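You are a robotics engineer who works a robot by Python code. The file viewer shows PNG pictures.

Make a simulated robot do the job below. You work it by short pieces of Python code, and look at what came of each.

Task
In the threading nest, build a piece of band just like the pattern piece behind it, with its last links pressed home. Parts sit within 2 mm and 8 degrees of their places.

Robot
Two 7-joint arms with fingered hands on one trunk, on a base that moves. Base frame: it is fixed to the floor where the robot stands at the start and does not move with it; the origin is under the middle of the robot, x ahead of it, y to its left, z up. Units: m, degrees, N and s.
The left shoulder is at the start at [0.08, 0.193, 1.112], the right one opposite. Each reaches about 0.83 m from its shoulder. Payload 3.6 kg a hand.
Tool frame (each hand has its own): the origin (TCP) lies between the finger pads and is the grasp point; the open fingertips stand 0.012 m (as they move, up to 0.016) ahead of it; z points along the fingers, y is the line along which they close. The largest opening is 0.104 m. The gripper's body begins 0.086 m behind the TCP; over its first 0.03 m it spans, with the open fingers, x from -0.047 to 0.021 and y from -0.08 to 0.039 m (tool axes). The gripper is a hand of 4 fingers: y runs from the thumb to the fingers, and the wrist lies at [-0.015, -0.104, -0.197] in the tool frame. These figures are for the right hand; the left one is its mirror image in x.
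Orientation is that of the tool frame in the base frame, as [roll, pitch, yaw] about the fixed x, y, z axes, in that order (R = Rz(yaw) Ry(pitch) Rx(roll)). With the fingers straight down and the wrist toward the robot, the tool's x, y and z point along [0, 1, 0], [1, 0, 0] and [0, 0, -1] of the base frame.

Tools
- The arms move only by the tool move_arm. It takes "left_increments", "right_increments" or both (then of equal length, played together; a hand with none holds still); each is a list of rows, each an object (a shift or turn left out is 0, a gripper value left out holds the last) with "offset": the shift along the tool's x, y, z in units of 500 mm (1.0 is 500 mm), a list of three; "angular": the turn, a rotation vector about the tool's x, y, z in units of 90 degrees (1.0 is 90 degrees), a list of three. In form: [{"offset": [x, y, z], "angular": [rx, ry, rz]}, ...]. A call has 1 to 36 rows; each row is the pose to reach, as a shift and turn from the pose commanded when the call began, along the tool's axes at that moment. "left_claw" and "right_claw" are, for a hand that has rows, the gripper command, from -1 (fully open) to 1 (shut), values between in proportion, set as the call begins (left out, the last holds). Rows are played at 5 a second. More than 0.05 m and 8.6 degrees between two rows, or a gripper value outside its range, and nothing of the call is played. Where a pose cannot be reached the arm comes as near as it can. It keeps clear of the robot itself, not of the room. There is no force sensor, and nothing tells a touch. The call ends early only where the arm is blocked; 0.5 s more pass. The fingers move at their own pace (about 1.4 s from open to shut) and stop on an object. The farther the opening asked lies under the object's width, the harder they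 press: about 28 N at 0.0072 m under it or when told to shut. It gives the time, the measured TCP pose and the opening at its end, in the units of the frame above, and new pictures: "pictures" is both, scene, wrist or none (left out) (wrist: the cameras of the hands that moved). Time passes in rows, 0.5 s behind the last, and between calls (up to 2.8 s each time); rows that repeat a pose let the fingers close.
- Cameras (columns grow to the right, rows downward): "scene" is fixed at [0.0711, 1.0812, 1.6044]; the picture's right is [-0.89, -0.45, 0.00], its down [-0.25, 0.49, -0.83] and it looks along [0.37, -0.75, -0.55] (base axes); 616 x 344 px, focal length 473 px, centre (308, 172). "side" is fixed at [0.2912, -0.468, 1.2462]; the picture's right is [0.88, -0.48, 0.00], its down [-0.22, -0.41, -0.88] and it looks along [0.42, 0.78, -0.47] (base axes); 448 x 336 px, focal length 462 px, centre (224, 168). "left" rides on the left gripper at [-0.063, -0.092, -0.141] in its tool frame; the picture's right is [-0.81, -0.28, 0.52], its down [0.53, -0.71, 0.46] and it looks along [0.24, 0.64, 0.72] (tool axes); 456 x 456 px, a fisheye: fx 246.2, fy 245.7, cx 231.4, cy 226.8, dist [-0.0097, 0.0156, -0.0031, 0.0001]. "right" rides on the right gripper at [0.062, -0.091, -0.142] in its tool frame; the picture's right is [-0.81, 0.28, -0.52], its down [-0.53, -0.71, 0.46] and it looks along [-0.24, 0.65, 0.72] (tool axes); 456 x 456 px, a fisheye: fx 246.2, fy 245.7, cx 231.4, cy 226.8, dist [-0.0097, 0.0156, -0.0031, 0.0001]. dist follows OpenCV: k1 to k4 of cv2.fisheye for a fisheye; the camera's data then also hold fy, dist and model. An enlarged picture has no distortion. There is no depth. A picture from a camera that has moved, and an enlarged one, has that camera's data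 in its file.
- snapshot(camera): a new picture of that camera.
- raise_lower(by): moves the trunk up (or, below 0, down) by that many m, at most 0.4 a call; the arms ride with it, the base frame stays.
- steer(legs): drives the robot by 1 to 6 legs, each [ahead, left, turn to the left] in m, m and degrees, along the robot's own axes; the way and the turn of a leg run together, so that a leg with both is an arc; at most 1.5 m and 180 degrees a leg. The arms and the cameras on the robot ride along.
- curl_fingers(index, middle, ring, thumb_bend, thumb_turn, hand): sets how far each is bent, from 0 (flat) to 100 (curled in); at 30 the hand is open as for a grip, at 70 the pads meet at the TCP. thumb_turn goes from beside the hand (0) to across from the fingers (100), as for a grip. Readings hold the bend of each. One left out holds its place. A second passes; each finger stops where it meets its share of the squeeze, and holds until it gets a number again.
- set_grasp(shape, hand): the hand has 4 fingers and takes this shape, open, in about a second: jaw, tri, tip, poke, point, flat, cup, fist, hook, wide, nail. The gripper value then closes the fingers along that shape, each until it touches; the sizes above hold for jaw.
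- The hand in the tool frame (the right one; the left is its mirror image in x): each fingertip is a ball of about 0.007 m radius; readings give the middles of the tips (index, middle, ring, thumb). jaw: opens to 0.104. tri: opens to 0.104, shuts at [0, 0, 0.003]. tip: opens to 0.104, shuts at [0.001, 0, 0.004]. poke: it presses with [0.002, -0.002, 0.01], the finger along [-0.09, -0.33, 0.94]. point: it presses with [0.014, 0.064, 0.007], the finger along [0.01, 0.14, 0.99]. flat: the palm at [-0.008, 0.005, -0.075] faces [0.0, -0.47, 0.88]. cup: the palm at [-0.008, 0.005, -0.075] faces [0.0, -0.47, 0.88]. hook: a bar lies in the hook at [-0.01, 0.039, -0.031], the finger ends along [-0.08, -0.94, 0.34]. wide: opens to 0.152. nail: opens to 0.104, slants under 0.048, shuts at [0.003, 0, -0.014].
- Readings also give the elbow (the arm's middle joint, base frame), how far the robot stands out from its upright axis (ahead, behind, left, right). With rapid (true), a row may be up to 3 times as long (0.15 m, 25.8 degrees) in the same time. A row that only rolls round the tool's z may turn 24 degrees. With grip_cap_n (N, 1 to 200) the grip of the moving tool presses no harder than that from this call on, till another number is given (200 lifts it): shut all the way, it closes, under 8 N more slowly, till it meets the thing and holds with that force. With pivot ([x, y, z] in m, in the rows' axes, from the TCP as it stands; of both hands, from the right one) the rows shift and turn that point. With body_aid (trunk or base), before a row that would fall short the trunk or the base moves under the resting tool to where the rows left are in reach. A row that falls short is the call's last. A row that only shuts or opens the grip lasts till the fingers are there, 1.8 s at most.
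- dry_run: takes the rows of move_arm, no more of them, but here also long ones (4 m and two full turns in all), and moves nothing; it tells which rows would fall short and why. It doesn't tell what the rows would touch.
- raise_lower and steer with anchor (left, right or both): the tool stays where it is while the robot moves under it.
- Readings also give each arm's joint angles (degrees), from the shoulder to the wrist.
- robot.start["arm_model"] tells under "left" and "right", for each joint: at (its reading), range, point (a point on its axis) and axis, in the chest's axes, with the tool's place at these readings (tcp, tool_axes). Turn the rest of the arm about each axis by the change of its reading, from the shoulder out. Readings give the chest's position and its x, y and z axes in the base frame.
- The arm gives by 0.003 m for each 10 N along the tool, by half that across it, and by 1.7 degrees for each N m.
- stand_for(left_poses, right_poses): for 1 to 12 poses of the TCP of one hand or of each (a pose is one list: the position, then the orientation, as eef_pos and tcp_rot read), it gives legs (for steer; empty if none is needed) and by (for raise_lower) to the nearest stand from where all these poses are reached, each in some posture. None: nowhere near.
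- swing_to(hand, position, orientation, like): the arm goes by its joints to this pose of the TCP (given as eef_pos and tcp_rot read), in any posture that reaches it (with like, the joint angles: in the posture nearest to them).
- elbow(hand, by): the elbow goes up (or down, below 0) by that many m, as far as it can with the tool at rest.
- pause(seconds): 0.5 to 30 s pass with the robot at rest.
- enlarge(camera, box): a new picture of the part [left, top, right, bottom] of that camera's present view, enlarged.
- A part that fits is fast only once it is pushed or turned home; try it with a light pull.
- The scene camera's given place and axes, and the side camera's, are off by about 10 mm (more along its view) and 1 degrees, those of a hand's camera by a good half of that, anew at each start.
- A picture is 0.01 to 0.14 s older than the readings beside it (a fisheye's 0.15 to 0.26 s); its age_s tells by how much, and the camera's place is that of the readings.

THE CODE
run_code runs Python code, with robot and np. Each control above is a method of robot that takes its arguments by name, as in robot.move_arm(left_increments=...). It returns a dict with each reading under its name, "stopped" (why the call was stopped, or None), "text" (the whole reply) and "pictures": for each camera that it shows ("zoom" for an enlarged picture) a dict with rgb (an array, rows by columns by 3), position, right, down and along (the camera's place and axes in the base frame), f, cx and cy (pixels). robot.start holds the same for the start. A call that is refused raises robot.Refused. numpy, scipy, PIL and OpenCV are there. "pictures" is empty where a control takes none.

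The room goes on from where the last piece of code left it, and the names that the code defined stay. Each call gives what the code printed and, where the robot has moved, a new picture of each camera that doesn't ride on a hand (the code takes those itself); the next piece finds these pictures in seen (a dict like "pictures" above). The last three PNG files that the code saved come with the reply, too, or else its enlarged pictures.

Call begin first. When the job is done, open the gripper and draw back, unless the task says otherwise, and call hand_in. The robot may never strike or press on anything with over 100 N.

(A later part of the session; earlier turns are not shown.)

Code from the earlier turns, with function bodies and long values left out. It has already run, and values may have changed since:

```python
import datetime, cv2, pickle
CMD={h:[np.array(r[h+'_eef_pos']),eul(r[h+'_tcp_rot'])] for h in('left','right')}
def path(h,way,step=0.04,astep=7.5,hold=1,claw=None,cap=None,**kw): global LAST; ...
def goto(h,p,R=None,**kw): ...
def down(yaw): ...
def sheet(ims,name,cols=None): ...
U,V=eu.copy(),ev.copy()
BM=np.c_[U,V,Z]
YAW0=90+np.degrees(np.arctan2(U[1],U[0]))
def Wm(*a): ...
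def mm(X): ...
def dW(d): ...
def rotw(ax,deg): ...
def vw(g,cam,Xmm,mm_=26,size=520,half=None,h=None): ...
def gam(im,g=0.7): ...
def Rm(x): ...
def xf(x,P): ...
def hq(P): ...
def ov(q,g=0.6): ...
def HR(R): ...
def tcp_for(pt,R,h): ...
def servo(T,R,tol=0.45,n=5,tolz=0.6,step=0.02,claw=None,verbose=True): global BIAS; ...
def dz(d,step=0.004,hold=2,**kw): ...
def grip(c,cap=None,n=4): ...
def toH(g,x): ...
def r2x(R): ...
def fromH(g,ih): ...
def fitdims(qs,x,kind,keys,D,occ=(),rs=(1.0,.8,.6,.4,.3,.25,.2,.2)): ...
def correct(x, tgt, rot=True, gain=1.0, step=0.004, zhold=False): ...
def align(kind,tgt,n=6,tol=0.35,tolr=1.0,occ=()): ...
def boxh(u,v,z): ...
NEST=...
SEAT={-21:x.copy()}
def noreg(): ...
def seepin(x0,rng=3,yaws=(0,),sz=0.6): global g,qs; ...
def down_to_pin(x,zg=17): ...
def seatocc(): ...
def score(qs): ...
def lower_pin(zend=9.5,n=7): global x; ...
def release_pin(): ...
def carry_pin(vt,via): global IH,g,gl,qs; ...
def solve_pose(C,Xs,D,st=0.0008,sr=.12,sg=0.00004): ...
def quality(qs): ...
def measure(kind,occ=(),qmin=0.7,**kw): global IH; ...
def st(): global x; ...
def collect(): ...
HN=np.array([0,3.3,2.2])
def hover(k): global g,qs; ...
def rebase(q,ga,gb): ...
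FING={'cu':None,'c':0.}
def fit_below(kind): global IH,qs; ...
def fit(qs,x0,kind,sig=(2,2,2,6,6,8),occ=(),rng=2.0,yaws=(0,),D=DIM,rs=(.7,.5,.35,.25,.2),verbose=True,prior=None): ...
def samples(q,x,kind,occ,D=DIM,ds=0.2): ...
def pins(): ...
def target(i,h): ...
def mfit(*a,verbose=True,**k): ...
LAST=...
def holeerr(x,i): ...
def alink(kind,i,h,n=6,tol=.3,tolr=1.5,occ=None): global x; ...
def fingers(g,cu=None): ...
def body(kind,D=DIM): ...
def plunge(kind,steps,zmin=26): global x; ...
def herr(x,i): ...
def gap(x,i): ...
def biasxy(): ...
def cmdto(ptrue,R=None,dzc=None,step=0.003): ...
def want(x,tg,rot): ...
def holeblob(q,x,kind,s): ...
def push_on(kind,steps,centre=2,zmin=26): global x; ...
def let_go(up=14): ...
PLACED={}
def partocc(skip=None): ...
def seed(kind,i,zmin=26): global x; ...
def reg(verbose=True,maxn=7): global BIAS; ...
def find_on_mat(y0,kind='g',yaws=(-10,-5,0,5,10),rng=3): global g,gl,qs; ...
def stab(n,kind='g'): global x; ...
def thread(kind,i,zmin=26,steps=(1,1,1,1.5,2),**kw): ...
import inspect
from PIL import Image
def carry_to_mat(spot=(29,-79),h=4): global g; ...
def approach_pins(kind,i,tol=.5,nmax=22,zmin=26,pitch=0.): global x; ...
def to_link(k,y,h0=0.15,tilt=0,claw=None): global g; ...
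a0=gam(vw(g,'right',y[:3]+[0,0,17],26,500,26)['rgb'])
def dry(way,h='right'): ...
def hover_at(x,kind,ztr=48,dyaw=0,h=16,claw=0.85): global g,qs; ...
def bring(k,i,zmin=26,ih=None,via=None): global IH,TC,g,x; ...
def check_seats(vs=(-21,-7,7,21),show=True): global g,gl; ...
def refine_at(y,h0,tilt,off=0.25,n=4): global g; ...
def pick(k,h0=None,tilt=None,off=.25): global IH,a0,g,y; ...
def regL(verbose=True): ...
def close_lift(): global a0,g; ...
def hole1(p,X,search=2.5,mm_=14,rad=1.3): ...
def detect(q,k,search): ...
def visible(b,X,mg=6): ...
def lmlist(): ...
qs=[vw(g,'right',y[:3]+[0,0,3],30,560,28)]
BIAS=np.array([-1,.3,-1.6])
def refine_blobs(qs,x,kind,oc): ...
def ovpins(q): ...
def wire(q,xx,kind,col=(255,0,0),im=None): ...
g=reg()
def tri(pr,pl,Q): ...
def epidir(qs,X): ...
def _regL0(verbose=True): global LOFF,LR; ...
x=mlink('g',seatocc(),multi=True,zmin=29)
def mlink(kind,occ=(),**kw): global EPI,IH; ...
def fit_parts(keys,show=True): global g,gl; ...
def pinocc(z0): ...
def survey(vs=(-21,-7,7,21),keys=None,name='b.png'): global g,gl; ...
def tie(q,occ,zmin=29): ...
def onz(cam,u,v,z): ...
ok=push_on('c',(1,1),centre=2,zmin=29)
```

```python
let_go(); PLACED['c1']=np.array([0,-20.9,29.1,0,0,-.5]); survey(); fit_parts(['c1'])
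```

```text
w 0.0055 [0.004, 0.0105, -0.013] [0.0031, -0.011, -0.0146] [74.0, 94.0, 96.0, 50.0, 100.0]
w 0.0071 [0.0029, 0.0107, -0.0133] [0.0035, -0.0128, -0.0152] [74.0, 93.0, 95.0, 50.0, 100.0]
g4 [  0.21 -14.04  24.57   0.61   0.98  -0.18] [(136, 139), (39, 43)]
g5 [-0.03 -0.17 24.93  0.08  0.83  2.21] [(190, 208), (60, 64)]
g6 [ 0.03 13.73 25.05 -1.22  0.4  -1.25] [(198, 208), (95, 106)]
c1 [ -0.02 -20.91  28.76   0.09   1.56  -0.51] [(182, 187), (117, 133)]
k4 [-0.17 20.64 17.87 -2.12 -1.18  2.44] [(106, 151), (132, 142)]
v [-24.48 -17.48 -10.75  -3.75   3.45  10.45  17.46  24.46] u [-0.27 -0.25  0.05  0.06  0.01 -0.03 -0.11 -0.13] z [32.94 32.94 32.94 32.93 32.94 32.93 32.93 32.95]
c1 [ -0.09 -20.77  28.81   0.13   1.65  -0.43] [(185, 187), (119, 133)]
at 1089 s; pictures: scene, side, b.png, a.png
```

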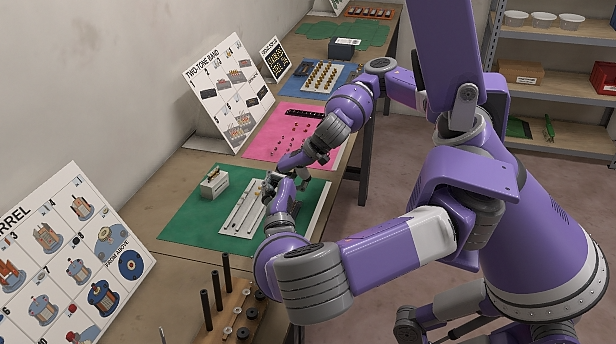

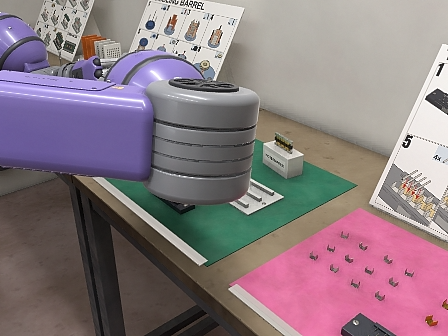

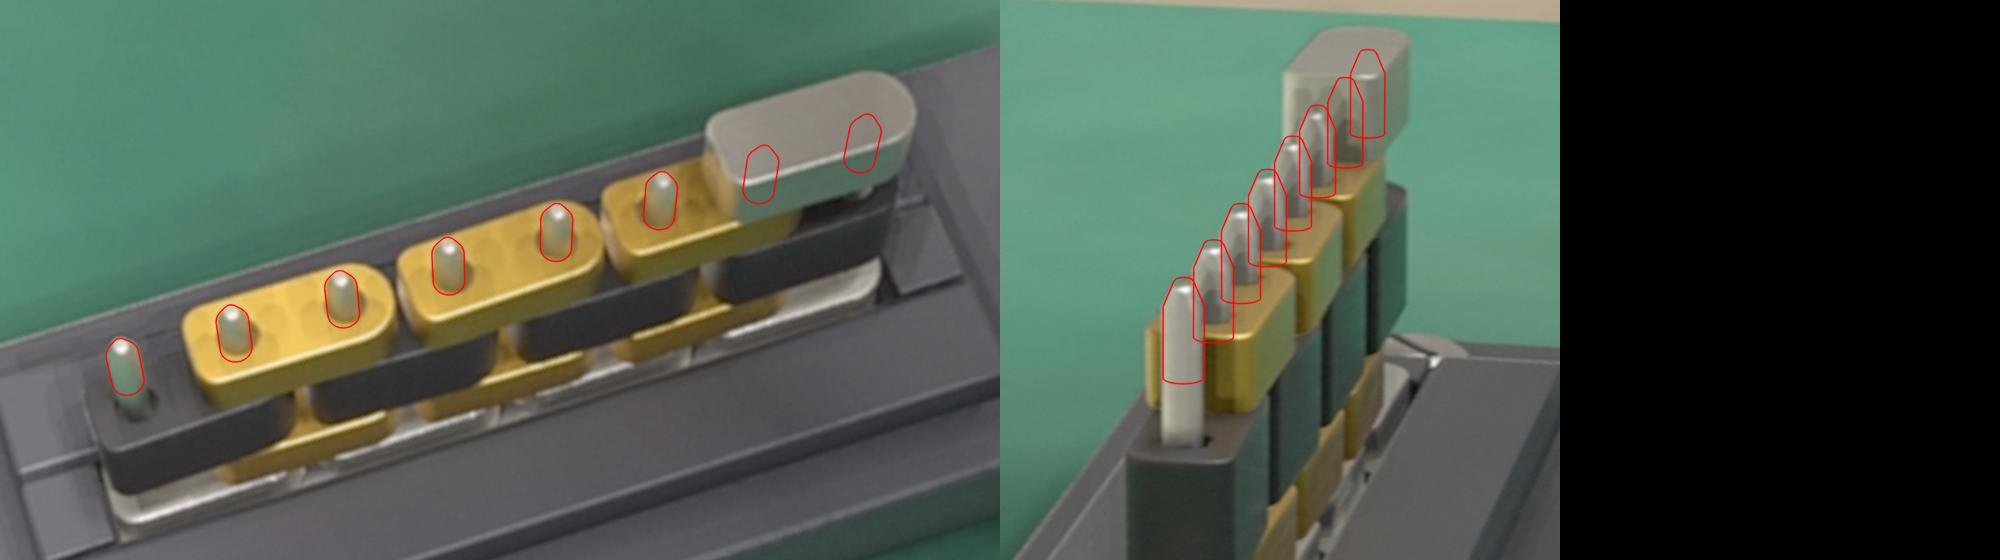

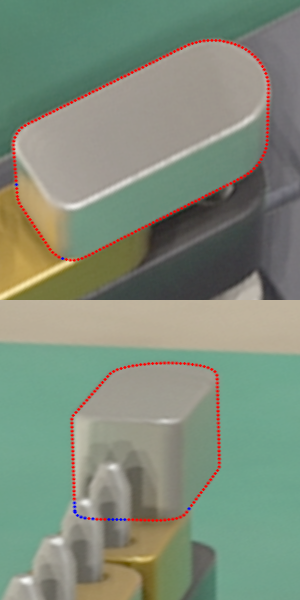

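```python
pick('c2',h0=.55,tilt=-1.5,off=.3)
```

```text
reg 9 of 10 rms 0.073 true-cmd [ 0.24  0.85 -2.33]
fit [147.02  14.03  10.27  -0.    -0.    90.37] sd [0.05 0.09 0.05 0.1  0.1  1.39] ['93/94']
quality 0.9893617021276596
 servo err [-0.2  -0.76 -0.34]
 servo err [ 0.09 -0.07 -0.25]
reg 9 of 10 rms 0.075 true-cmd [-0.05  0.65 -1.52]
 at link [-0.12  0.77 -0.2 ]
 at link [-0.06  0.54 -0.27]
w 0.003 [0.0034, 0.0079, -0.0147] [0.0024, -0.0102, -0.0159] [75.0, 94.0, 96.0, 50.0, 100.0]
at 1102 s; pictures: scene, side, a.png
```

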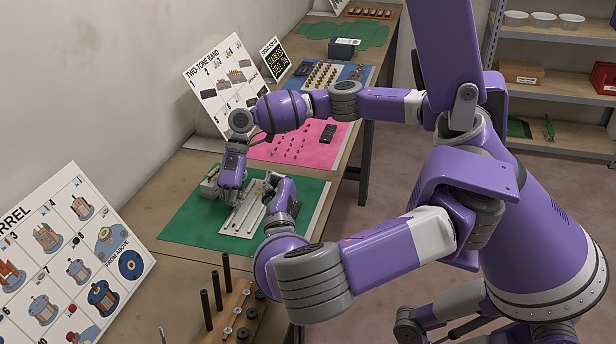

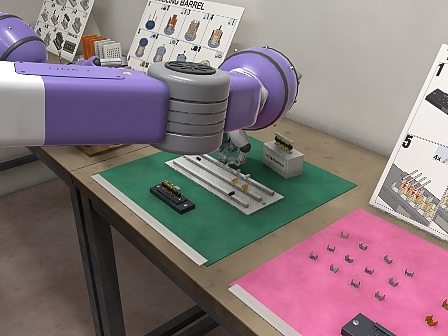

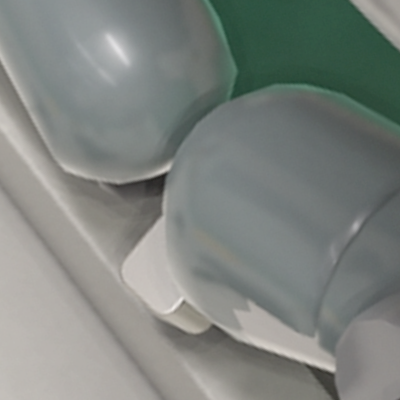

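```python
c=mm(g['p'])+HR(g['R'])@HN; print(c.round(1))
ims=[gam(vw(g,'right',c,24,500,22)['rgb'])]
try:
    gl=regL(); ims.append(gam(vw(gl,'left',c,30,500,16)['rgb']))
except Exception as e: print(e)
z=robot.enlarge(camera='side',box=[215,145,255,175])['pictures']['zoom']['rgb']; ims.append(cv2.resize(z,(667,500),interpolation=cv2.INTER_CUBIC)); sheet(ims,'a.png')
```

```text
[147.1  14.   20.2]
regL 7 of 7 [0.01 0.02 0.02 0.02 0.03 0.03 0.02] cam [-48.58 242.31  97.12]
at 1102 s; pictures: none, as the robot has not moved
```

```python
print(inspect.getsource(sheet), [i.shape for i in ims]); Image.fromarray(np.hstack(ims)).save('d.png')
```

```text
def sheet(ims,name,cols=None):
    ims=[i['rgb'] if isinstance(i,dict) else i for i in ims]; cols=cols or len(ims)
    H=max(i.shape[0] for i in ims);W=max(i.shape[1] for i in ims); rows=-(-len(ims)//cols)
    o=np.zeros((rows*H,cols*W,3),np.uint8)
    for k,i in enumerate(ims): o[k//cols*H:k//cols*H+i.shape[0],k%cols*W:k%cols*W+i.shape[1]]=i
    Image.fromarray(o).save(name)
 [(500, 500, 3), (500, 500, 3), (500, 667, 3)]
at 1102 s; pictures: d.png
```

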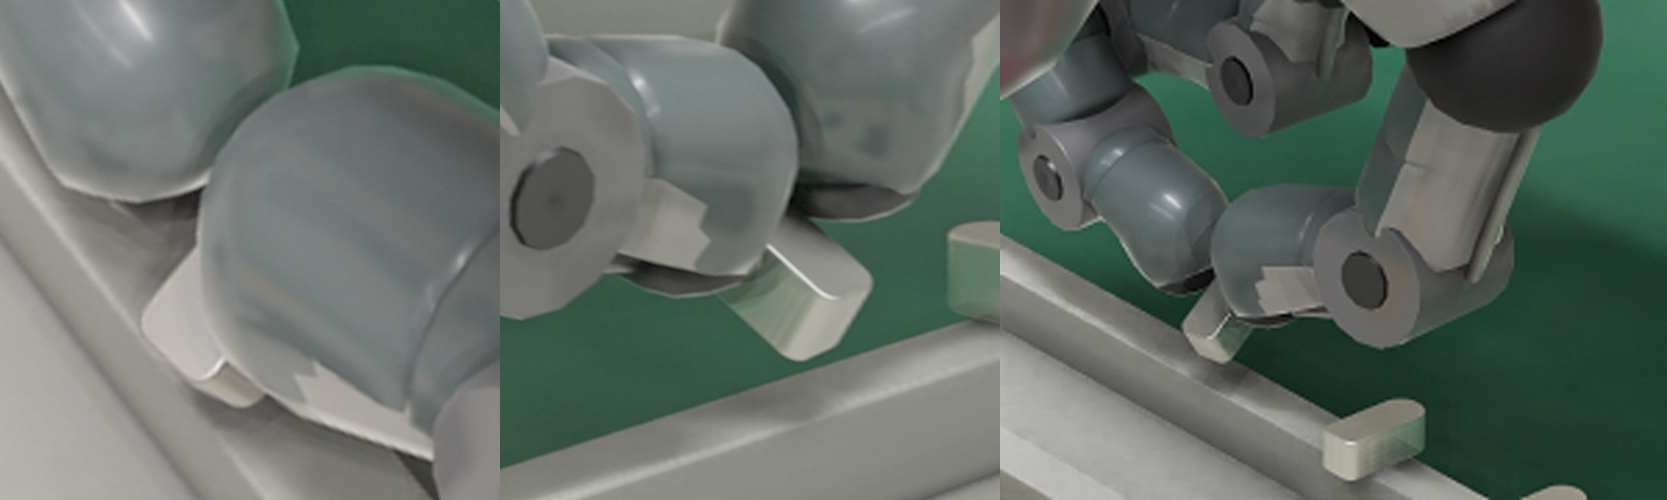

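```python
FING.update(cu=8.4,c=-.5); qs=[vw(g,'right',c-[0,0,1],26,560,22),vw(gl,'left',c-[0,0,1],26,560,14)]; oc=fingers(g); res=[]
for pi in(-50,-40,-30):
  for yy_ in(1,2.5):
    for zz in(-2,-.5,1):
        xx=fromH(g,(np.array([-.8,yy_,zz]),Rm([0,0,0,pi,0,3])))
        try: xf_=fit(qs,xx,'c',sig=(2,2,2,10,10,10),occ=oc,rng=1.2,rs=(.6,.45,.35,.25,.2),verbose=False)
        except Exception as e: continue
        ih=toH(g,xf_); res.append((sum(q['fit'][1].sum() for q in qs),[round(float(q['fit'][1].mean()),2) for q in qs],ih[0].round(1),r2x(ih[1]).round(0),xf_,[ov(q) for q in qs]))
res.sort(key=lambda r:-sum(r[1]))
for r in res[:6]: print(r[:4],r[4].round(1))
sheet(res[0][5],'a.png')
```

```text
(np.int64(131), [0.93, 0.99], array([-1.4,  1.6, -0.6]), array([-33.,   0.,   5.])) [148.8  12.5  17.5  -1.4 -33.   96. ]
(np.int64(131), [0.93, 0.99], array([-1.4,  1.6, -0.6]), array([-33.,   0.,   5.])) [148.8  12.5  17.5  -1.4 -33.   96. ]
(np.int64(132), [0.93, 0.99], array([-1.4,  1.6, -0.6]), array([-33.,   0.,   5.])) [148.8  12.5  17.5  -1.4 -33.   96.1]
(np.int64(131), [0.91, 0.99], array([-1.4,  1.6, -0.6]), array([-33.,   0.,   5.])) [148.8  12.5  17.5  -1.4 -32.8  96. ]
(np.int64(119), [0.9, 0.9], array([-1. ,  1.7, -0.7]), array([-31.,  -8.,   6.])) [148.8  12.9  17.3   6.4 -31.3  97.1]
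(np.int64(118), [0.87, 0.76], array([-1.1,  2. , -0.5]), array([-29.,   1.,   0.])) [148.5  12.8  17.5  -1.9 -29.2  90.9]
at 1102 s; pictures: a.png
```

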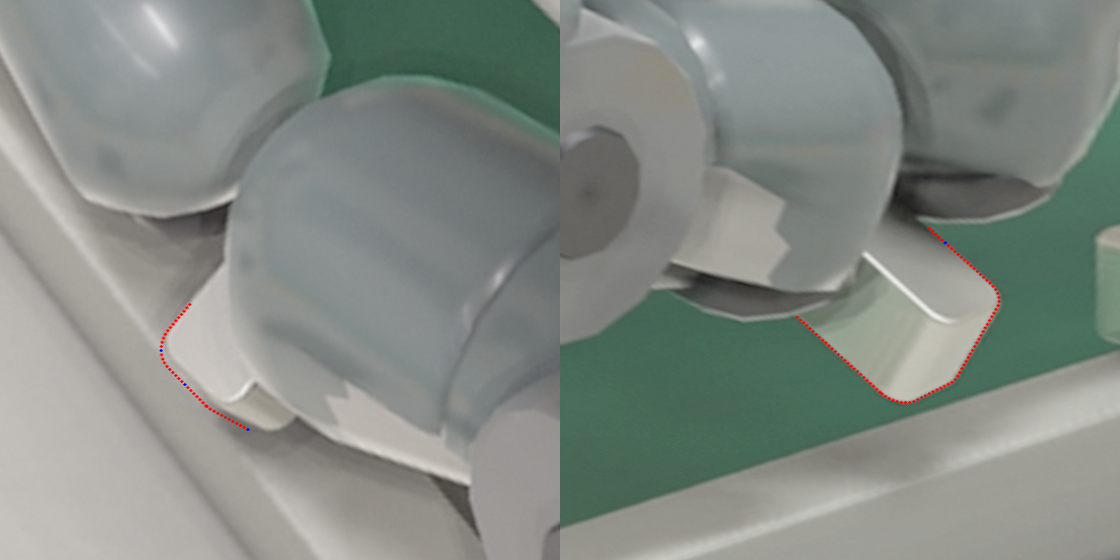

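```python
IH=toH(g,res[0][4]); ims=[]
def look2(kind):
    global g,gl,qs,IH,x
    g=reg(False); gl=regL(False); x0=fromH(g,IH); c=x0[:3]+[0,0,2]; qs=[vw(g,'right',c,26,560,22),vw(gl,'left',c,26,560,14)]; oc=fingers(g); rr=[]
    for dp in(0,8,16):
        Rr=Rm([0,0,0,dp,0,0]); pv=np.array([IH[0][0],3.3,3.5]); xx=fromH(g,(pv+Rr@(IH[0]-pv),Rr@IH[1]))
        xf_=fit(qs,xx,kind,sig=(2,2,2,10,10,10),occ=oc,rng=1.0,rs=(.6,.45,.35,.25,.2),verbose=False); rr.append((sum(q['fit'][1].mean() for q in qs),xf_,[ov(q) for q in qs]))
    s,x,im=max(rr,key=lambda r:r[0]); IH=toH(g,x); print(round(s,2),x.round(1),IH[0].round(1),r2x(IH[1]).round(0),'h',(mm(g['p'])+HR(g['R'])@HN)[2]-10.27); return im[1][80:480,80:480]
goto('right',CMD['right'][0]+dW([.7,0,-3.5]),step=.0015,hold=2); ims.append(look2('c'))
for j in range(2): dz(-1.6,step=.001); ims.append(look2('c'))
sheet(ims,'a.png')
```

```text
1.66 [149.7  12.2  13.3  -3.1 -26.8  90.1] [-2.   1.6 -0.8] [-27.   2.  -1.] h 6.019203071944322
1.66 [149.3  12.   13.2  -1.2 -25.8  93.5] [-1.6  1.9 -0.4] [-26.   0.   3.] h 5.498307649277509
1.56 [148.   11.8  11.3  -4.3 -11.9  93.1] [-1.9  3.  -0. ] [-12.   3.   3.] h 3.2055475534057667
at 1105 s; pictures: scene, side, a.png
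```

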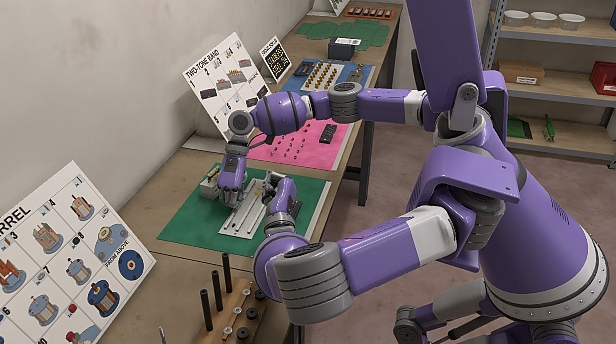

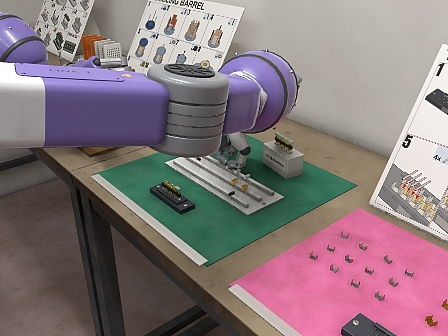

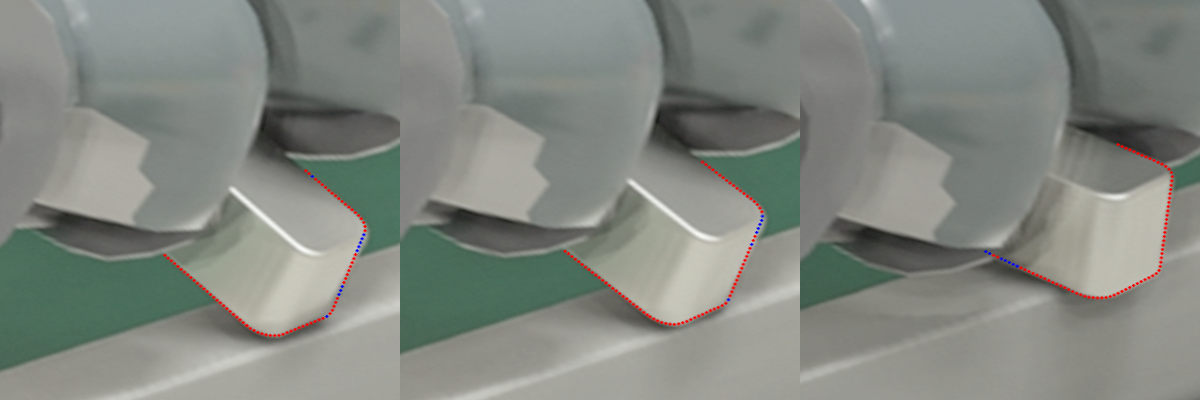

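```python
ims=[]; dz(-1.4,step=.001); ims.append(look2('c'))
dz(3,step=.0015); ims.append(look2('c')); dz(3,step=.0015); ims.append(look2('c')); sheet(ims,'a.png')
```

```text
1.91 [147.8  11.8  10.7  -2.1  -5.9  93.7] [-1.8  3.4  0.2] [-6.  1.  3.] h 2.3751886457140543
1.83 [147.6  12.   13.   -3.   -8.   91.9] [-1.9  3.2  0.1] [-8.  2.  1.] h 4.784864855395529
1.81 [147.7  11.9  16.2  -3.1  -7.6  90.4] [-2.1  3.3  0. ] [-8.  2. -0.] h 8.056146143121534
at 1108 s; pictures: scene, side, a.png
```

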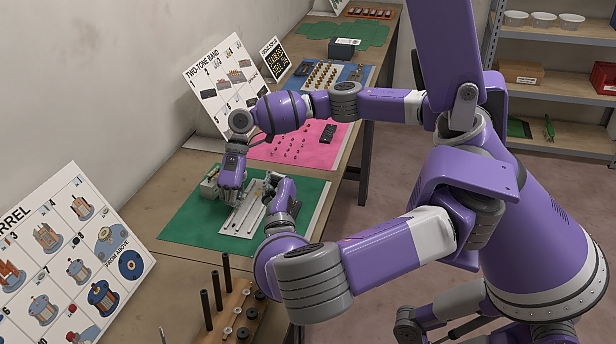

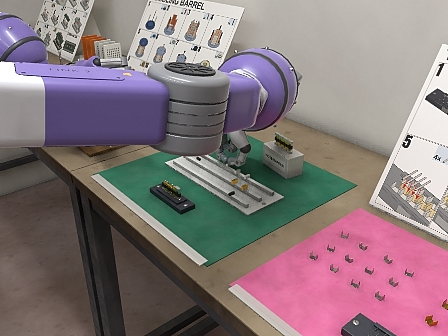

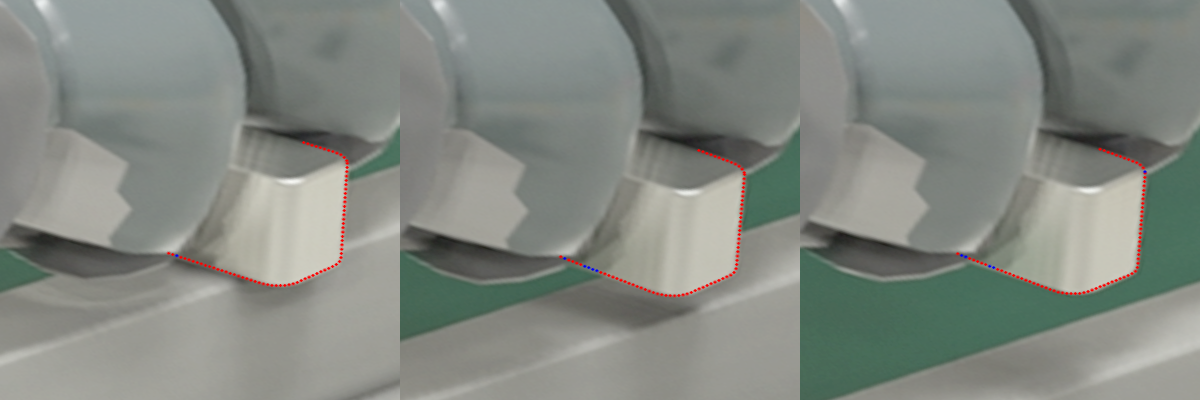

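```python
bring('c2',2,zmin=29,ih=(np.array([-1.6,3.1,0.]),Rm([0,0,0,-9,1,3]))); seed('c',2,zmin=29); sheet([ov(q) for q in qs],'a.png')
```

```text
[ 0.16 -7.11 41.19 -3.66 -0.61  2.41] [1.0, 0.93] IH [-1.31  2.56 -1.12] [-12.6   0.2   5.5] t-c [-1.38  0.51 -1.56] epi 0.3 tie [([0.06, -0.01], 228), ([-0.03, 0.05], 320)]
(settling)
[ 0.37 -7.28 41.12 -3.86  0.4   2.38] [0.98, 0.93] IH [-1.08  2.56 -1.15] [-12.8   1.1   5.4] t-c [-1.41  0.36 -1.6 ] epi 0.0 tie [([0.07, -0.02], 229), ([-0.05, 0.07], 321)]
[ 0.25 -7.53 40.82 -0.25 -0.47 -0.19] [1.0, 0.96] IH [-1.42  2.63 -0.55] [-12.9   0.8   5.1] t-c [-1.18  0.44 -1.79] epi 0.0 tie [([-0.06, 0.06], 230), ([-0.02, 0.05], 390)]
[-0.12 -7.8  38.67 -0.63 -0.96  0.  ] [1.0, 0.87] IH [-1.1   2.55 -0.91] [-13.4  -0.3   5.5] t-c [-1.47 -0.47 -1.8 ] epi 0.0 tie [([-0.01, -0.04], 240), ([-0.03, 0.07], 423)]
[ 0.43 -7.19 37.72  1.27  0.81 -7.09] [1.0, 0.82] IH [-0.64  2.89 -1.27] [-12.5   0.6  -1.7] t-c [-1.47 -0.19 -1.58] epi 0.0 tie [([0.02, -0.06], 228), ([-0.02, 0.09], 452)]
at 1123 s; pictures: scene, side, a.png
```

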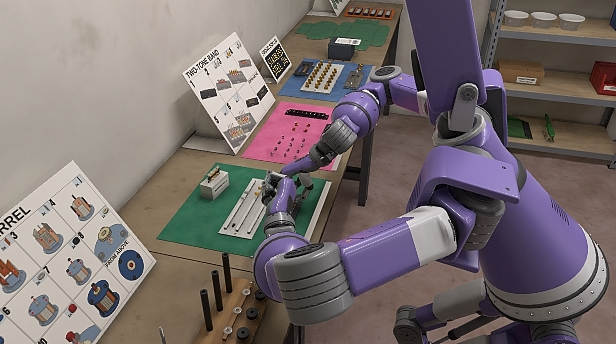

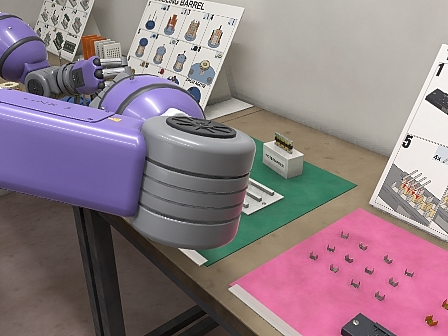

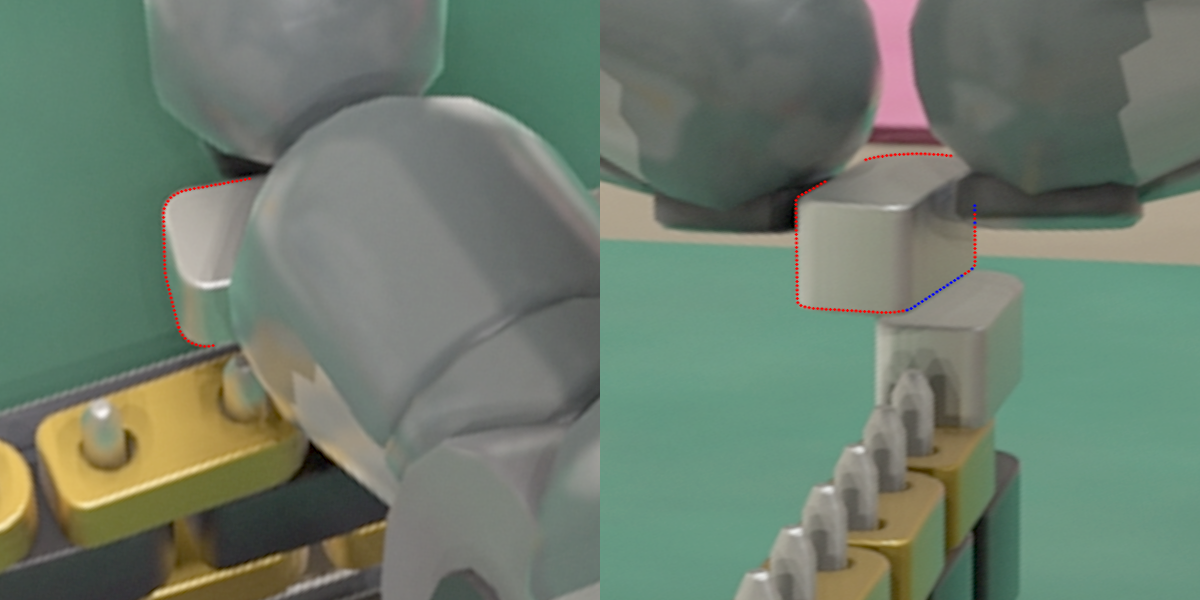

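```python
c=mm(CMD['right'][0]); tg=np.array([29,-82,-1.6+3,0,0,0.]); R=CMD['right'][1]; T=tcp_for(tg[:3],R,IH[0])-BIAS
path('right',[(Wm(c[0]+10,c[1]-20,c[2]+2),None),(Wm(T[0],T[1]+6,c[2]-4),None),(Wm(T),None)],step=0.012,hold=2)
g=reg(); x0=fromH(g,IH); qs=[vw(g,'right',x0[:3]+[0,0,2],30,600,28)]
y=fit(qs,x0,'c',sig=(.5,.5,.5,4,5,5),occ=fingers(g),rng=.5,rs=(.5,.35,.25,.2)); print(x0.round(2)); sheet([ov(q) for q in qs],'a.png')
```

```text
reg 11 of 11 rms 0.058 true-cmd [-1.71 -0.46 -2.13]
fit [ 28.59 -82.49   0.96   0.51   2.    -6.08] sd [0.34 0.11 0.46 2.13 4.85 2.47] ['57/58']
[ 28.68 -82.36   0.96   1.3    0.84  -7.  ]
at 1126 s; pictures: scene, side, a.png
```

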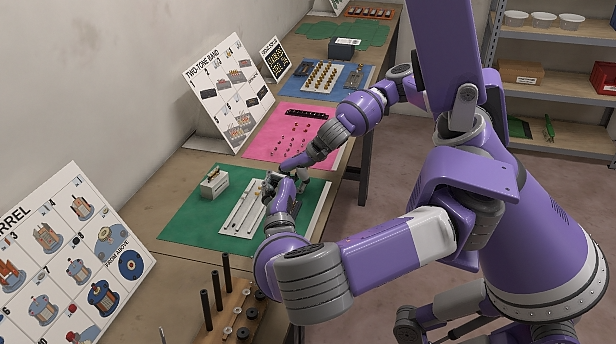

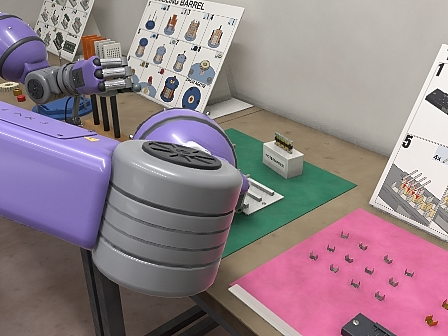

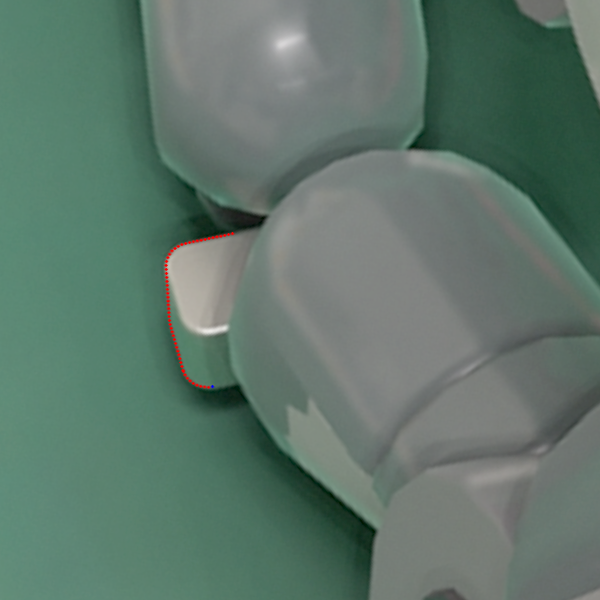

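```python
dz(-2.5,step=0.0012); grip(0.9,5,3); grip(0.85,5,2); FING['cu']=None; dz(8,step=0.004)
print(LAST['right_elbow'],LAST['right_joint angles'],LAST['chest position'])
y0=np.array([28.6,-82.4,-1.6,0,0,-6.]); y=hover_at(y0,'c'); y=find_on_mat(y,'c'); print(y.round(2)); sheet([ov(q) for q in qs],'a.png'); print(LAST['right_elbow'],LAST['right_joint angles'])
```

```text
w 0.0053 [0.0043, 0.01, -0.0125] [0.0034, -0.0103, -0.0154] [74.0, 93.0, 95.0, 50.0, 100.0]
w 0.0084 [0.0043, 0.0106, -0.014] [0.0032, -0.012, -0.0149] [74.0, 93.0, 95.0, 50.0, 100.0]
[0.3886, -0.2069, 1.0633] [104.3, 65.3, -93.2, 123.8, 37.9, -56.0, 85.5] [0.1304, 0.2116, 1.1216]
reg 11 of 11 rms 0.068 true-cmd [-1.04  0.1  -1.43]
fit [ 28.22 -82.47  -1.6   -0.     0.    -5.68] sd [0.11 0.06 0.05 0.1  0.1  1.7 ] ['86/86']
fit [ 28.21 -82.45  -1.6   -0.     0.01  -5.51] sd [0.13 0.06 0.05 0.1  0.1  2.11] ['85/85']
[ 28.21 -82.45  -1.6   -0.     0.01  -5.51]
[0.4186, -0.1763, 1.0653] [108.8, 57.6, -95.4, 124.6, 37.2, -73.8, 84.1]
at 1132 s; pictures: scene, side, a.png
```

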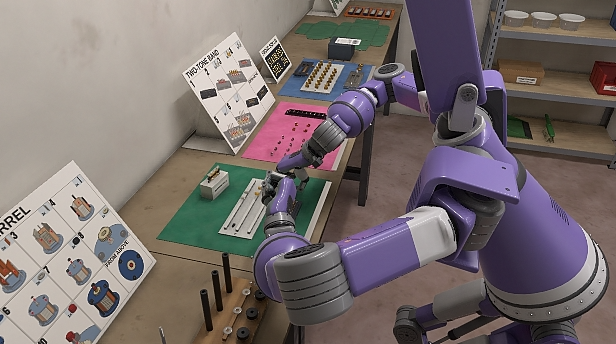

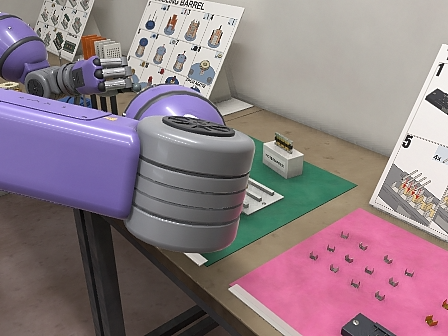

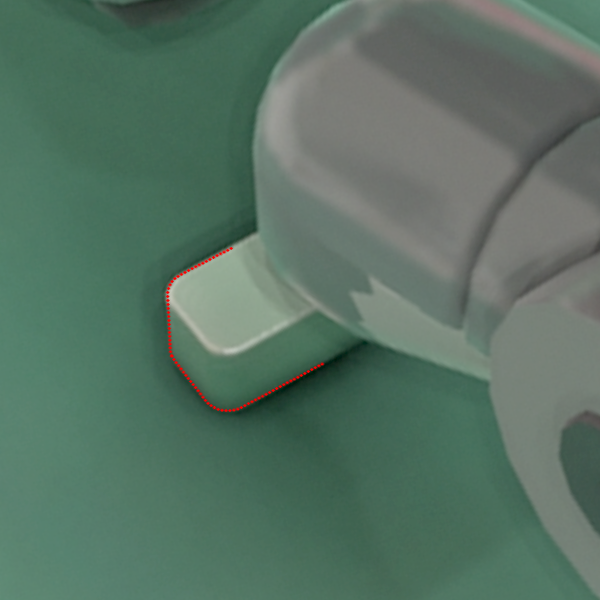

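```python
CAP=1.1
def grasp_here(y,h0,off=.3,tilt=0):
    global g
    R=rotw(U,tilt)@down(YAW0+y[5])
    g=servo(tcp_for(y[:3]+[0,0,h0+4],R,HN+[0,off,0]),R,tol=.6,n=3,tolz=.8,step=0.005)
    dz(tcp_for(y[:3]+[0,0,h0],R,HN)[2]-mm(g['p'])[2],step=0.002); g=reg()
    e=refine_at(y,h0,tilt,off); assert np.hypot(*e[:2])<.9 and abs(e[2])<.8
grasp_here(y,1.0); grip(1.0,CAP,18); dz(3,step=0.002); dz(4,step=0.003)
g=reg(False); FING.update(cu=8.25,c=-1.3); IH=(np.array([-1.3,3.1,.2]),Rm([0,0,0,-7,1,3.5])); x0=fromH(g,IH); qs=[vw(g,'right',x0[:3]+[0,0,2],26,500,26)]
x=fit(qs,x0,'c',sig=(.5,.5,.5,6,5,5),occ=fingers(g),rng=.7,rs=(.5,.35,.25,.2)); IH=toH(g,x); print(IH[0].round(2),r2x(IH[1]).round(1)); sheet([ov(qs[0])],'a.png')
```

```text
servo err [ 0.21 -0.52 -0.26]
reg 10 of 10 rms 0.050 true-cmd [-0.73 -0.04 -1.54]
 at link [-0.44  0.05  0.24]
w 0.0024 [0.0032, 0.0078, -0.0145] [0.0016, -0.0097, -0.015] [75.0, 94.0, 96.0, 50.0, 100.0]
fit [ 27.91 -82.82   3.86  -2.29   2.46  -4.29] sd [0.46 0.27 0.58 2.57 4.06 2.87] ['54/54']
[-0.74  3.17  0.35] [-2.5  2.2  1.3]
at 1140 s; pictures: scene, side, a.png
```

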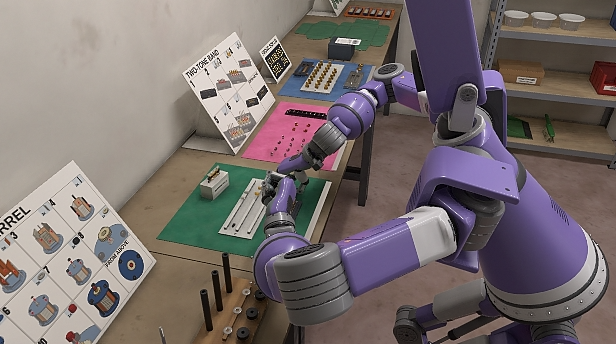

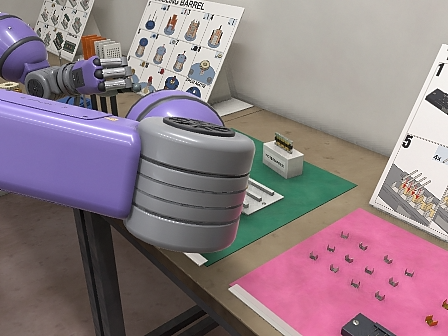

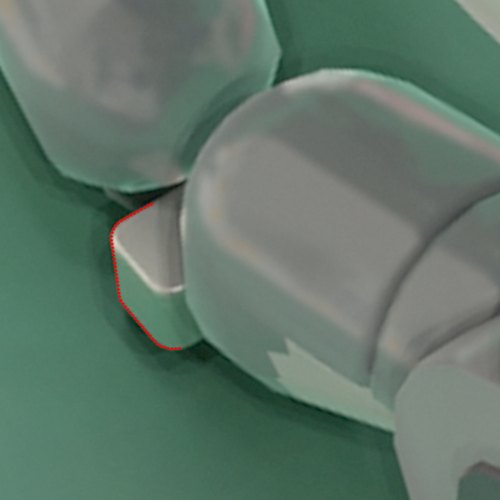

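```python
bring('c2',2,zmin=29,ih=(np.array([-1.,3.1,.1]),Rm([0,0,0,-5,1,3]))); seed('c',2,zmin=29)
assert IH[0][2]>-.9
ok=thread('c',2,tol=.38,nmax=22,steps=(1,1,1),zmin=29); print(ok)
```

```text
[ 0.88 -7.1  41.64 -2.94 -1.52  0.86] [1.0, 0.97] IH [-0.64  2.79 -0.19] [-8.  -0.7  3.8] t-c [-0.72  0.45 -1.99] epi 0.15 tie [([0.02, -0.1], 228), ([-0.04, 0.05], 333)]
[-0.24 -7.69 41.26 -0.91  0.27 -0.39] [0.96, 0.97] IH [-0.69  2.84  0.06] [-8.8 -0.7  3.5] t-c [-1.3   0.32 -1.42] epi 0.0 tie [([0.04, 0.01], 241), ([-0.01, 0.06], 359)]
[-0.15 -7.5  38.6  -0.54 -0.17  0.15] [0.98, 0.95] IH [-0.71  2.79  0.06] [-9.2 -0.7  3.8] t-c [-0.86 -0.15 -2.23] epi 0.0 tie [([0.0, 0.01], 245), ([-0.01, 0.07], 442)]
[-0.23 -7.11 37.62  0.63 -0.62 -0.12] [1.0, 0.98] IH [-0.65  2.84 -0.  ] [-8.6 -1.2  3.8] t-c [-1.32  0.29 -2.04] epi 0.0 tie [([0.04, -0.03], 236), ([-0.02, 0.09], 458)]
[-0.18 -7.22 37.65  0.81 -0.12 -0.12] q 0.93 IH [-0.7  2.8 -0. ] [-8. -1.  4.] t-c [-0.94  0.09 -1.  ] err 0.25 gap 4.66 [  4.1   6.4 -14.2   1.6  -9.7 -15. ]
[-0.02 -7.3  35.76  0.16 -0.29 -0.08] q 0.86 IH [-0.4  2.8 -0.5] [-9. -1.  4.] t-c [-1.11  0.1  -1.44] err 0.09 gap 2.81 [  4.1   6.4 -14.2   1.6  -9.7 -15. ]
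[-0.09 -7.29 34.67 -0.49 -0.08 -0.  ] q 0.97 IH [-0.6  2.7 -0.3] [-10.  -1.   4.] t-c [-0.98  0.23 -1.71] err 0.15 gap 1.71 [  4.1   6.4 -14.2   1.6  -9.7 -15. ]
[-0.12 -7.28 33.63 -0.72 -0.25 -0.39] q 0.94 IH [-0.6  2.7 -0.2] [-10.  -1.   4.] t-c [-1.02  0.18 -1.79] err 0.20 gap 0.65 [  4.1   6.4 -14.2   1.6  -9.7 -15. ]
READY err 0.20 gap 0.65
[-0.12 -7.26 32.51 -0.27 -0.12 -0.32] [1.0, 0.98] IH [-0.51  2.75 -0.31] [-9.5 -0.8  3.6] t-c [-1.1   0.15 -1.84] epi 0.0 tie [([0.1, -0.04], 218), ([0.07, 0.07], 453)]
[-0.14 -7.26 31.46 -0.67 -0.5  -0.4 ] [1.0, 0.96] IH [-0.61  2.74 -0.09] [-9.9 -1.2  3.5] t-c [-0.94  0.22 -2.1 ] epi 0.0 tie [([0.02, -0.02], 218), ([-0.01, 0.12], 482)]
[-0.12 -7.25 30.96 -0.49 -0.72 -0.42] [1.0, 0.94] IH [-0.55  2.68 -0.42] [-9.7 -1.4  3.5] t-c [-0.98  0.23 -1.28] epi 0.15 tie [([0.08, -0.05], 218), ([0.0, 0.12], 481)]
True
at 1152 s; pictures: scene, side, a.png
```

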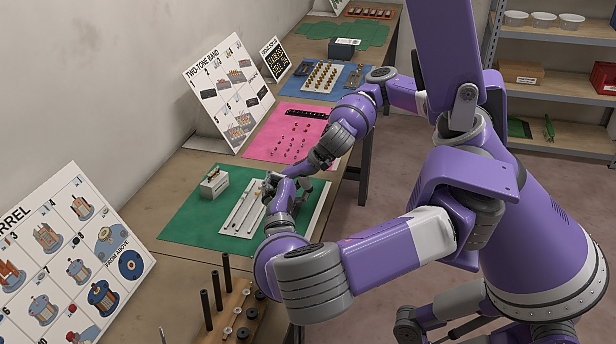

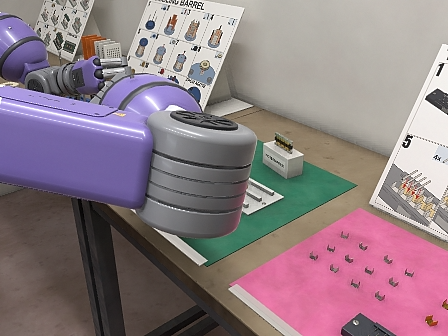

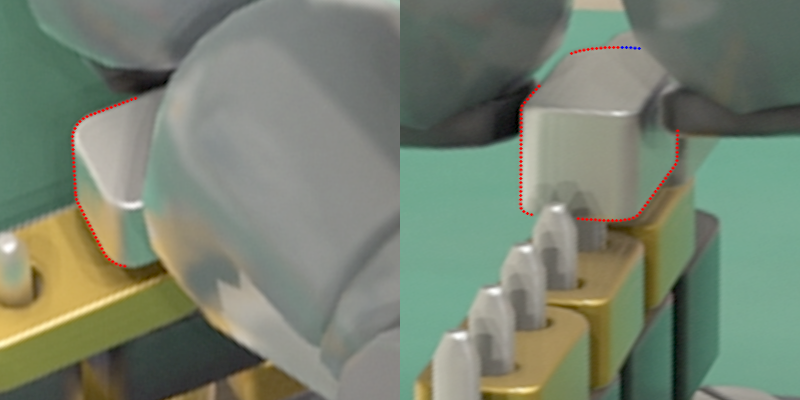

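```python
ok=push_on('c',(1,),centre=0,zmin=29)
if x[2]>29.9: ok=push_on('c',(.8,),centre=0,zmin=29)
assert x[2]<30.2
let_go(); PLACED['c2']=np.array([0,-7.2,29.,0,0,0.])
def survey(vs=(-21,-7,7,21),keys=None,name='b.png'):
    global g,gl
    robot.pause(seconds=.5); keys=keys or [k for k,p in PLACED.items() if p[2]>24]+['k4']
    for k in keys:
        try: fit_parts([k],False)
        except Exception as e: print(k,'not fitted')
    for v in vs:
        x0=SEAT[v].copy(); x0[2:5]=[8.25,0,0]; c=x0[:3]+[0,0,20]; qq=[vw(g,'right',c,26,650,24),vw(gl,'left',c,26,650,15)]
        occ=NEST+fingers(g)+partocc()+[hq(xf(SEAT[w],b)) for w in SEAT if w!=v for b in body('p')]
        SEAT[v]=fit(qq,x0,'p',sig=(1,1,.015,.3,.4,3),occ=occ,rng=0,rs=(.5,.35,.25,.2),prior=np.r_[x0[:2],8.25,0,0,0],verbose=False)
    print('v',pins()[:,1].round(2),'u',pins()[:,0].round(2),'z',pins()[:,2].round(2))
    Q=[vw(g,'right',(0,0,26),64,1000,52,h=560),vw(gl,'left',(0,0,26),30,560,20)]; Image.fromarray(np.hstack([ovpins(q) for q in Q])).save(name)
survey(vs=(7,21))
```

```text
[-0.17 -7.32 29.35 -0.35  0.07 -0.17] [0.98, 0.95] IH [-0.32  2.66 -0.57] [-9.6 -0.7  3.8] t-c [-1.26  0.17 -1.73] epi 0.0 tie [([0.14, -0.09], 221), ([0.05, 0.07], 481)]
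w 0.0056 [0.0043, 0.0096, -0.0143] [0.0021, -0.01, -0.0165] [75.0, 93.0, 95.0, 50.0, 100.0]
w 0.0082 [0.0032, 0.0099, -0.0144] [0.0016, -0.0105, -0.0158] [74.0, 93.0, 95.0, 50.0, 100.0]
g4 [  0.09 -14.06  24.6    0.4    1.1    1.64] [(68, 72), (33, 35)]
g5 [-0.09 -0.02 24.85  0.11  1.12  2.02] [(138, 145), (47, 48)]
g6 [ 0.02 13.81 24.85 -0.93  0.35 -1.26] [(205, 212), (76, 81)]
c1 [ -0.13 -20.84  28.79   0.16   2.15  -0.41] [(167, 172), (78, 85)]
c2 [-0.12 -7.22 28.83 -0.46  1.05 -0.6 ] [(184, 188), (104, 108)]
k4 [-0.18 20.71 17.72 -1.86 -0.92  2.42] [(107, 152), (131, 143)]
v [-24.48 -17.48 -10.75  -3.75   3.53  10.53  17.53  24.53] u [-0.27 -0.25  0.05  0.06  0.01 -0.01 -0.13 -0.14] z [32.94 32.94 32.94 32.93 32.94 32.93 32.93 32.94]
at 1158 s; pictures: scene, side, b.png
```

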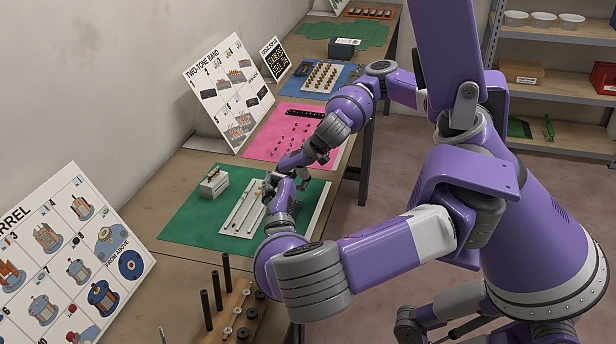

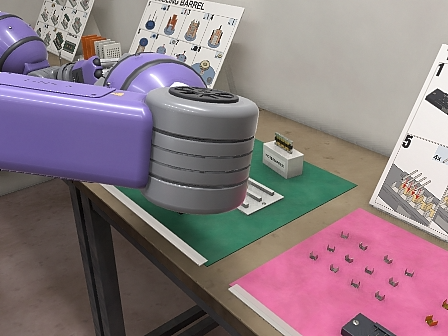

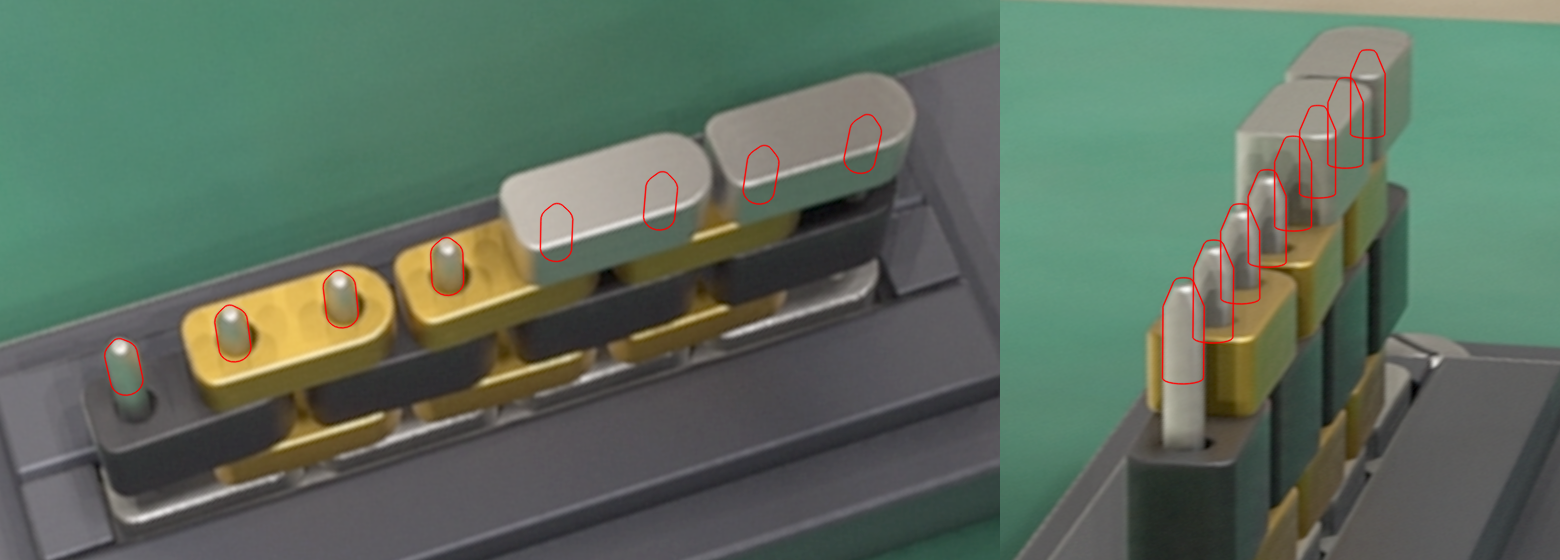

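```python
def close_lift():
    global g,a0,IH
    grip(1.0,CAP,18); dz(3,step=0.002); dz(4,step=0.003); FING.update(cu=8.25,c=-1.2)
    IH=(np.array([-1.2,2.8,0.]),Rm([0,0,0,-16,1,3])); a0=look2('c'); sheet([ov(q) for q in qs],'a.png')
pick('c3',h0=1.0,tilt=-.8,off=.3)
```

```text
reg 9 of 10 rms 0.086 true-cmd [ 0.16  0.51 -2.22]
fit [147.02 -14.02  10.27  -0.    -0.    90.43] sd [0.05 0.09 0.05 0.1  0.1  1.38] ['90/91']
quality 0.989010989010989
 servo err [-0.78  0.8  -0.21]
 servo err [ 0.44 -0.04 -0.14]
reg 9 of 10 rms 0.070 true-cmd [-0.49  0.4  -1.61]
 at link [ 0.86 -0.59 -0.46]
 at link [-0.49  0.19 -0.37]
w 0.0029 [0.0034, 0.008, -0.0143] [0.0031, -0.0089, -0.016] [75.0, 94.0, 96.0, 50.0, 100.0]
1.56 [147.4 -15.   14.8   1.7 -10.6  94.4] [-1.1  3.5 -0.8] [-10.  -2.   4.] h 7.465489208520978
at 1171 s; pictures: scene, side, a.png
```

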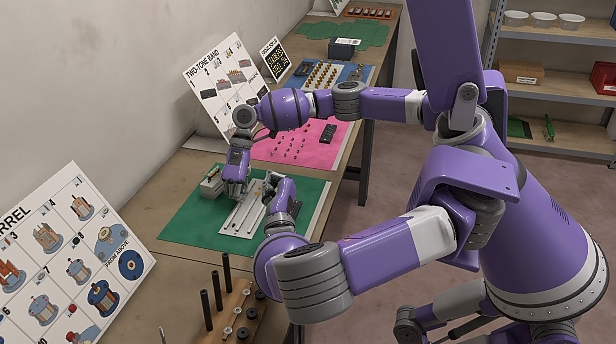

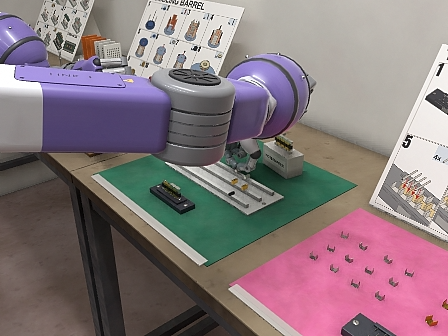

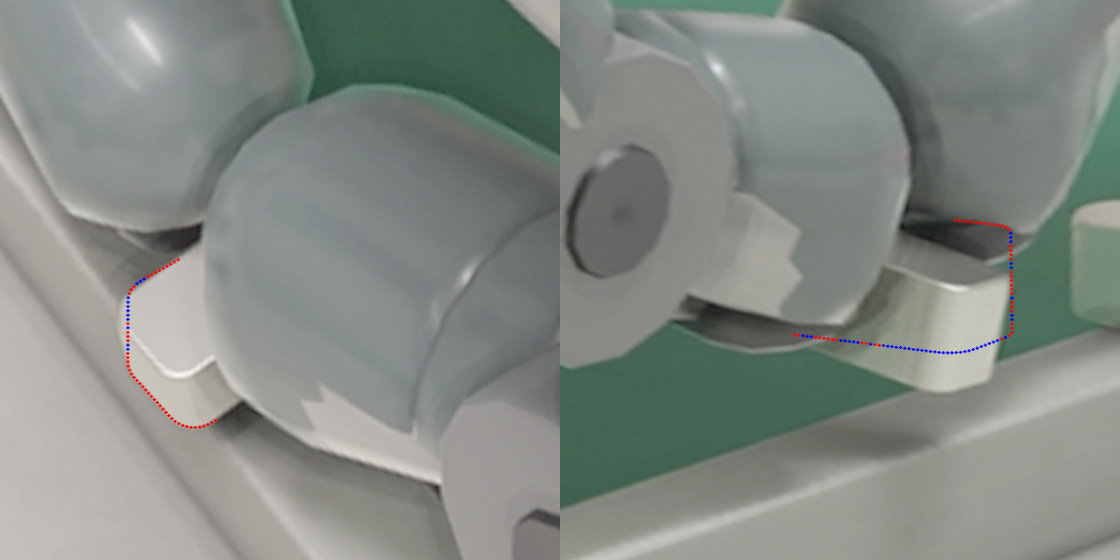

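```python
def via_mat(kind='c',h0=0.9):
    global g,y,qs,IH,x
    c=mm(CMD['right'][0]); tg=np.array([29,-82,-1.6+3.5,0,0,0.]); R=BM@(Rm(tg)@IH[1].T)@BM.T@down(YAW0); T=tcp_for(tg[:3],R,IH[0])-[-1.2,0,-1.8]
    path('right',[(Wm(c[0],c[1],26),None),(Wm(100,-20,26),None),(Wm(46,-40,26),None),(Wm(40,-84,18),None),(Wm(T[0],T[1],14),R),(Wm(T),R)],step=0.012,astep=5,hold=2)
    BIAS[:]=[-1.2,0,-1.8]; g=reg(); x0=fromH(g,IH); qs=[vw(g,'right',x0[:3]+[0,0,2],30,600,28)]
    y=fit(qs,x0,kind,sig=(.5,.5,.5,6,5,5),occ=fingers(g),rng=.8,rs=(.5,.35,.25,.2)); print(x0.round(2)); sheet([ov(q) for q in qs],'a.png')
via_mat()
```

```text
reg 11 of 11 rms 0.043 true-cmd [-0.84 -0.1  -2.04]
fit [ 29.37 -82.08   1.68   1.23   0.48  -0.85] sd [0.29 0.13 0.45 2.16 3.34 2.31] ['63/63']
[ 29.37 -82.1    1.66   0.05  -0.02  -0.13]
at 1179 s; pictures: scene, side, a.png
```

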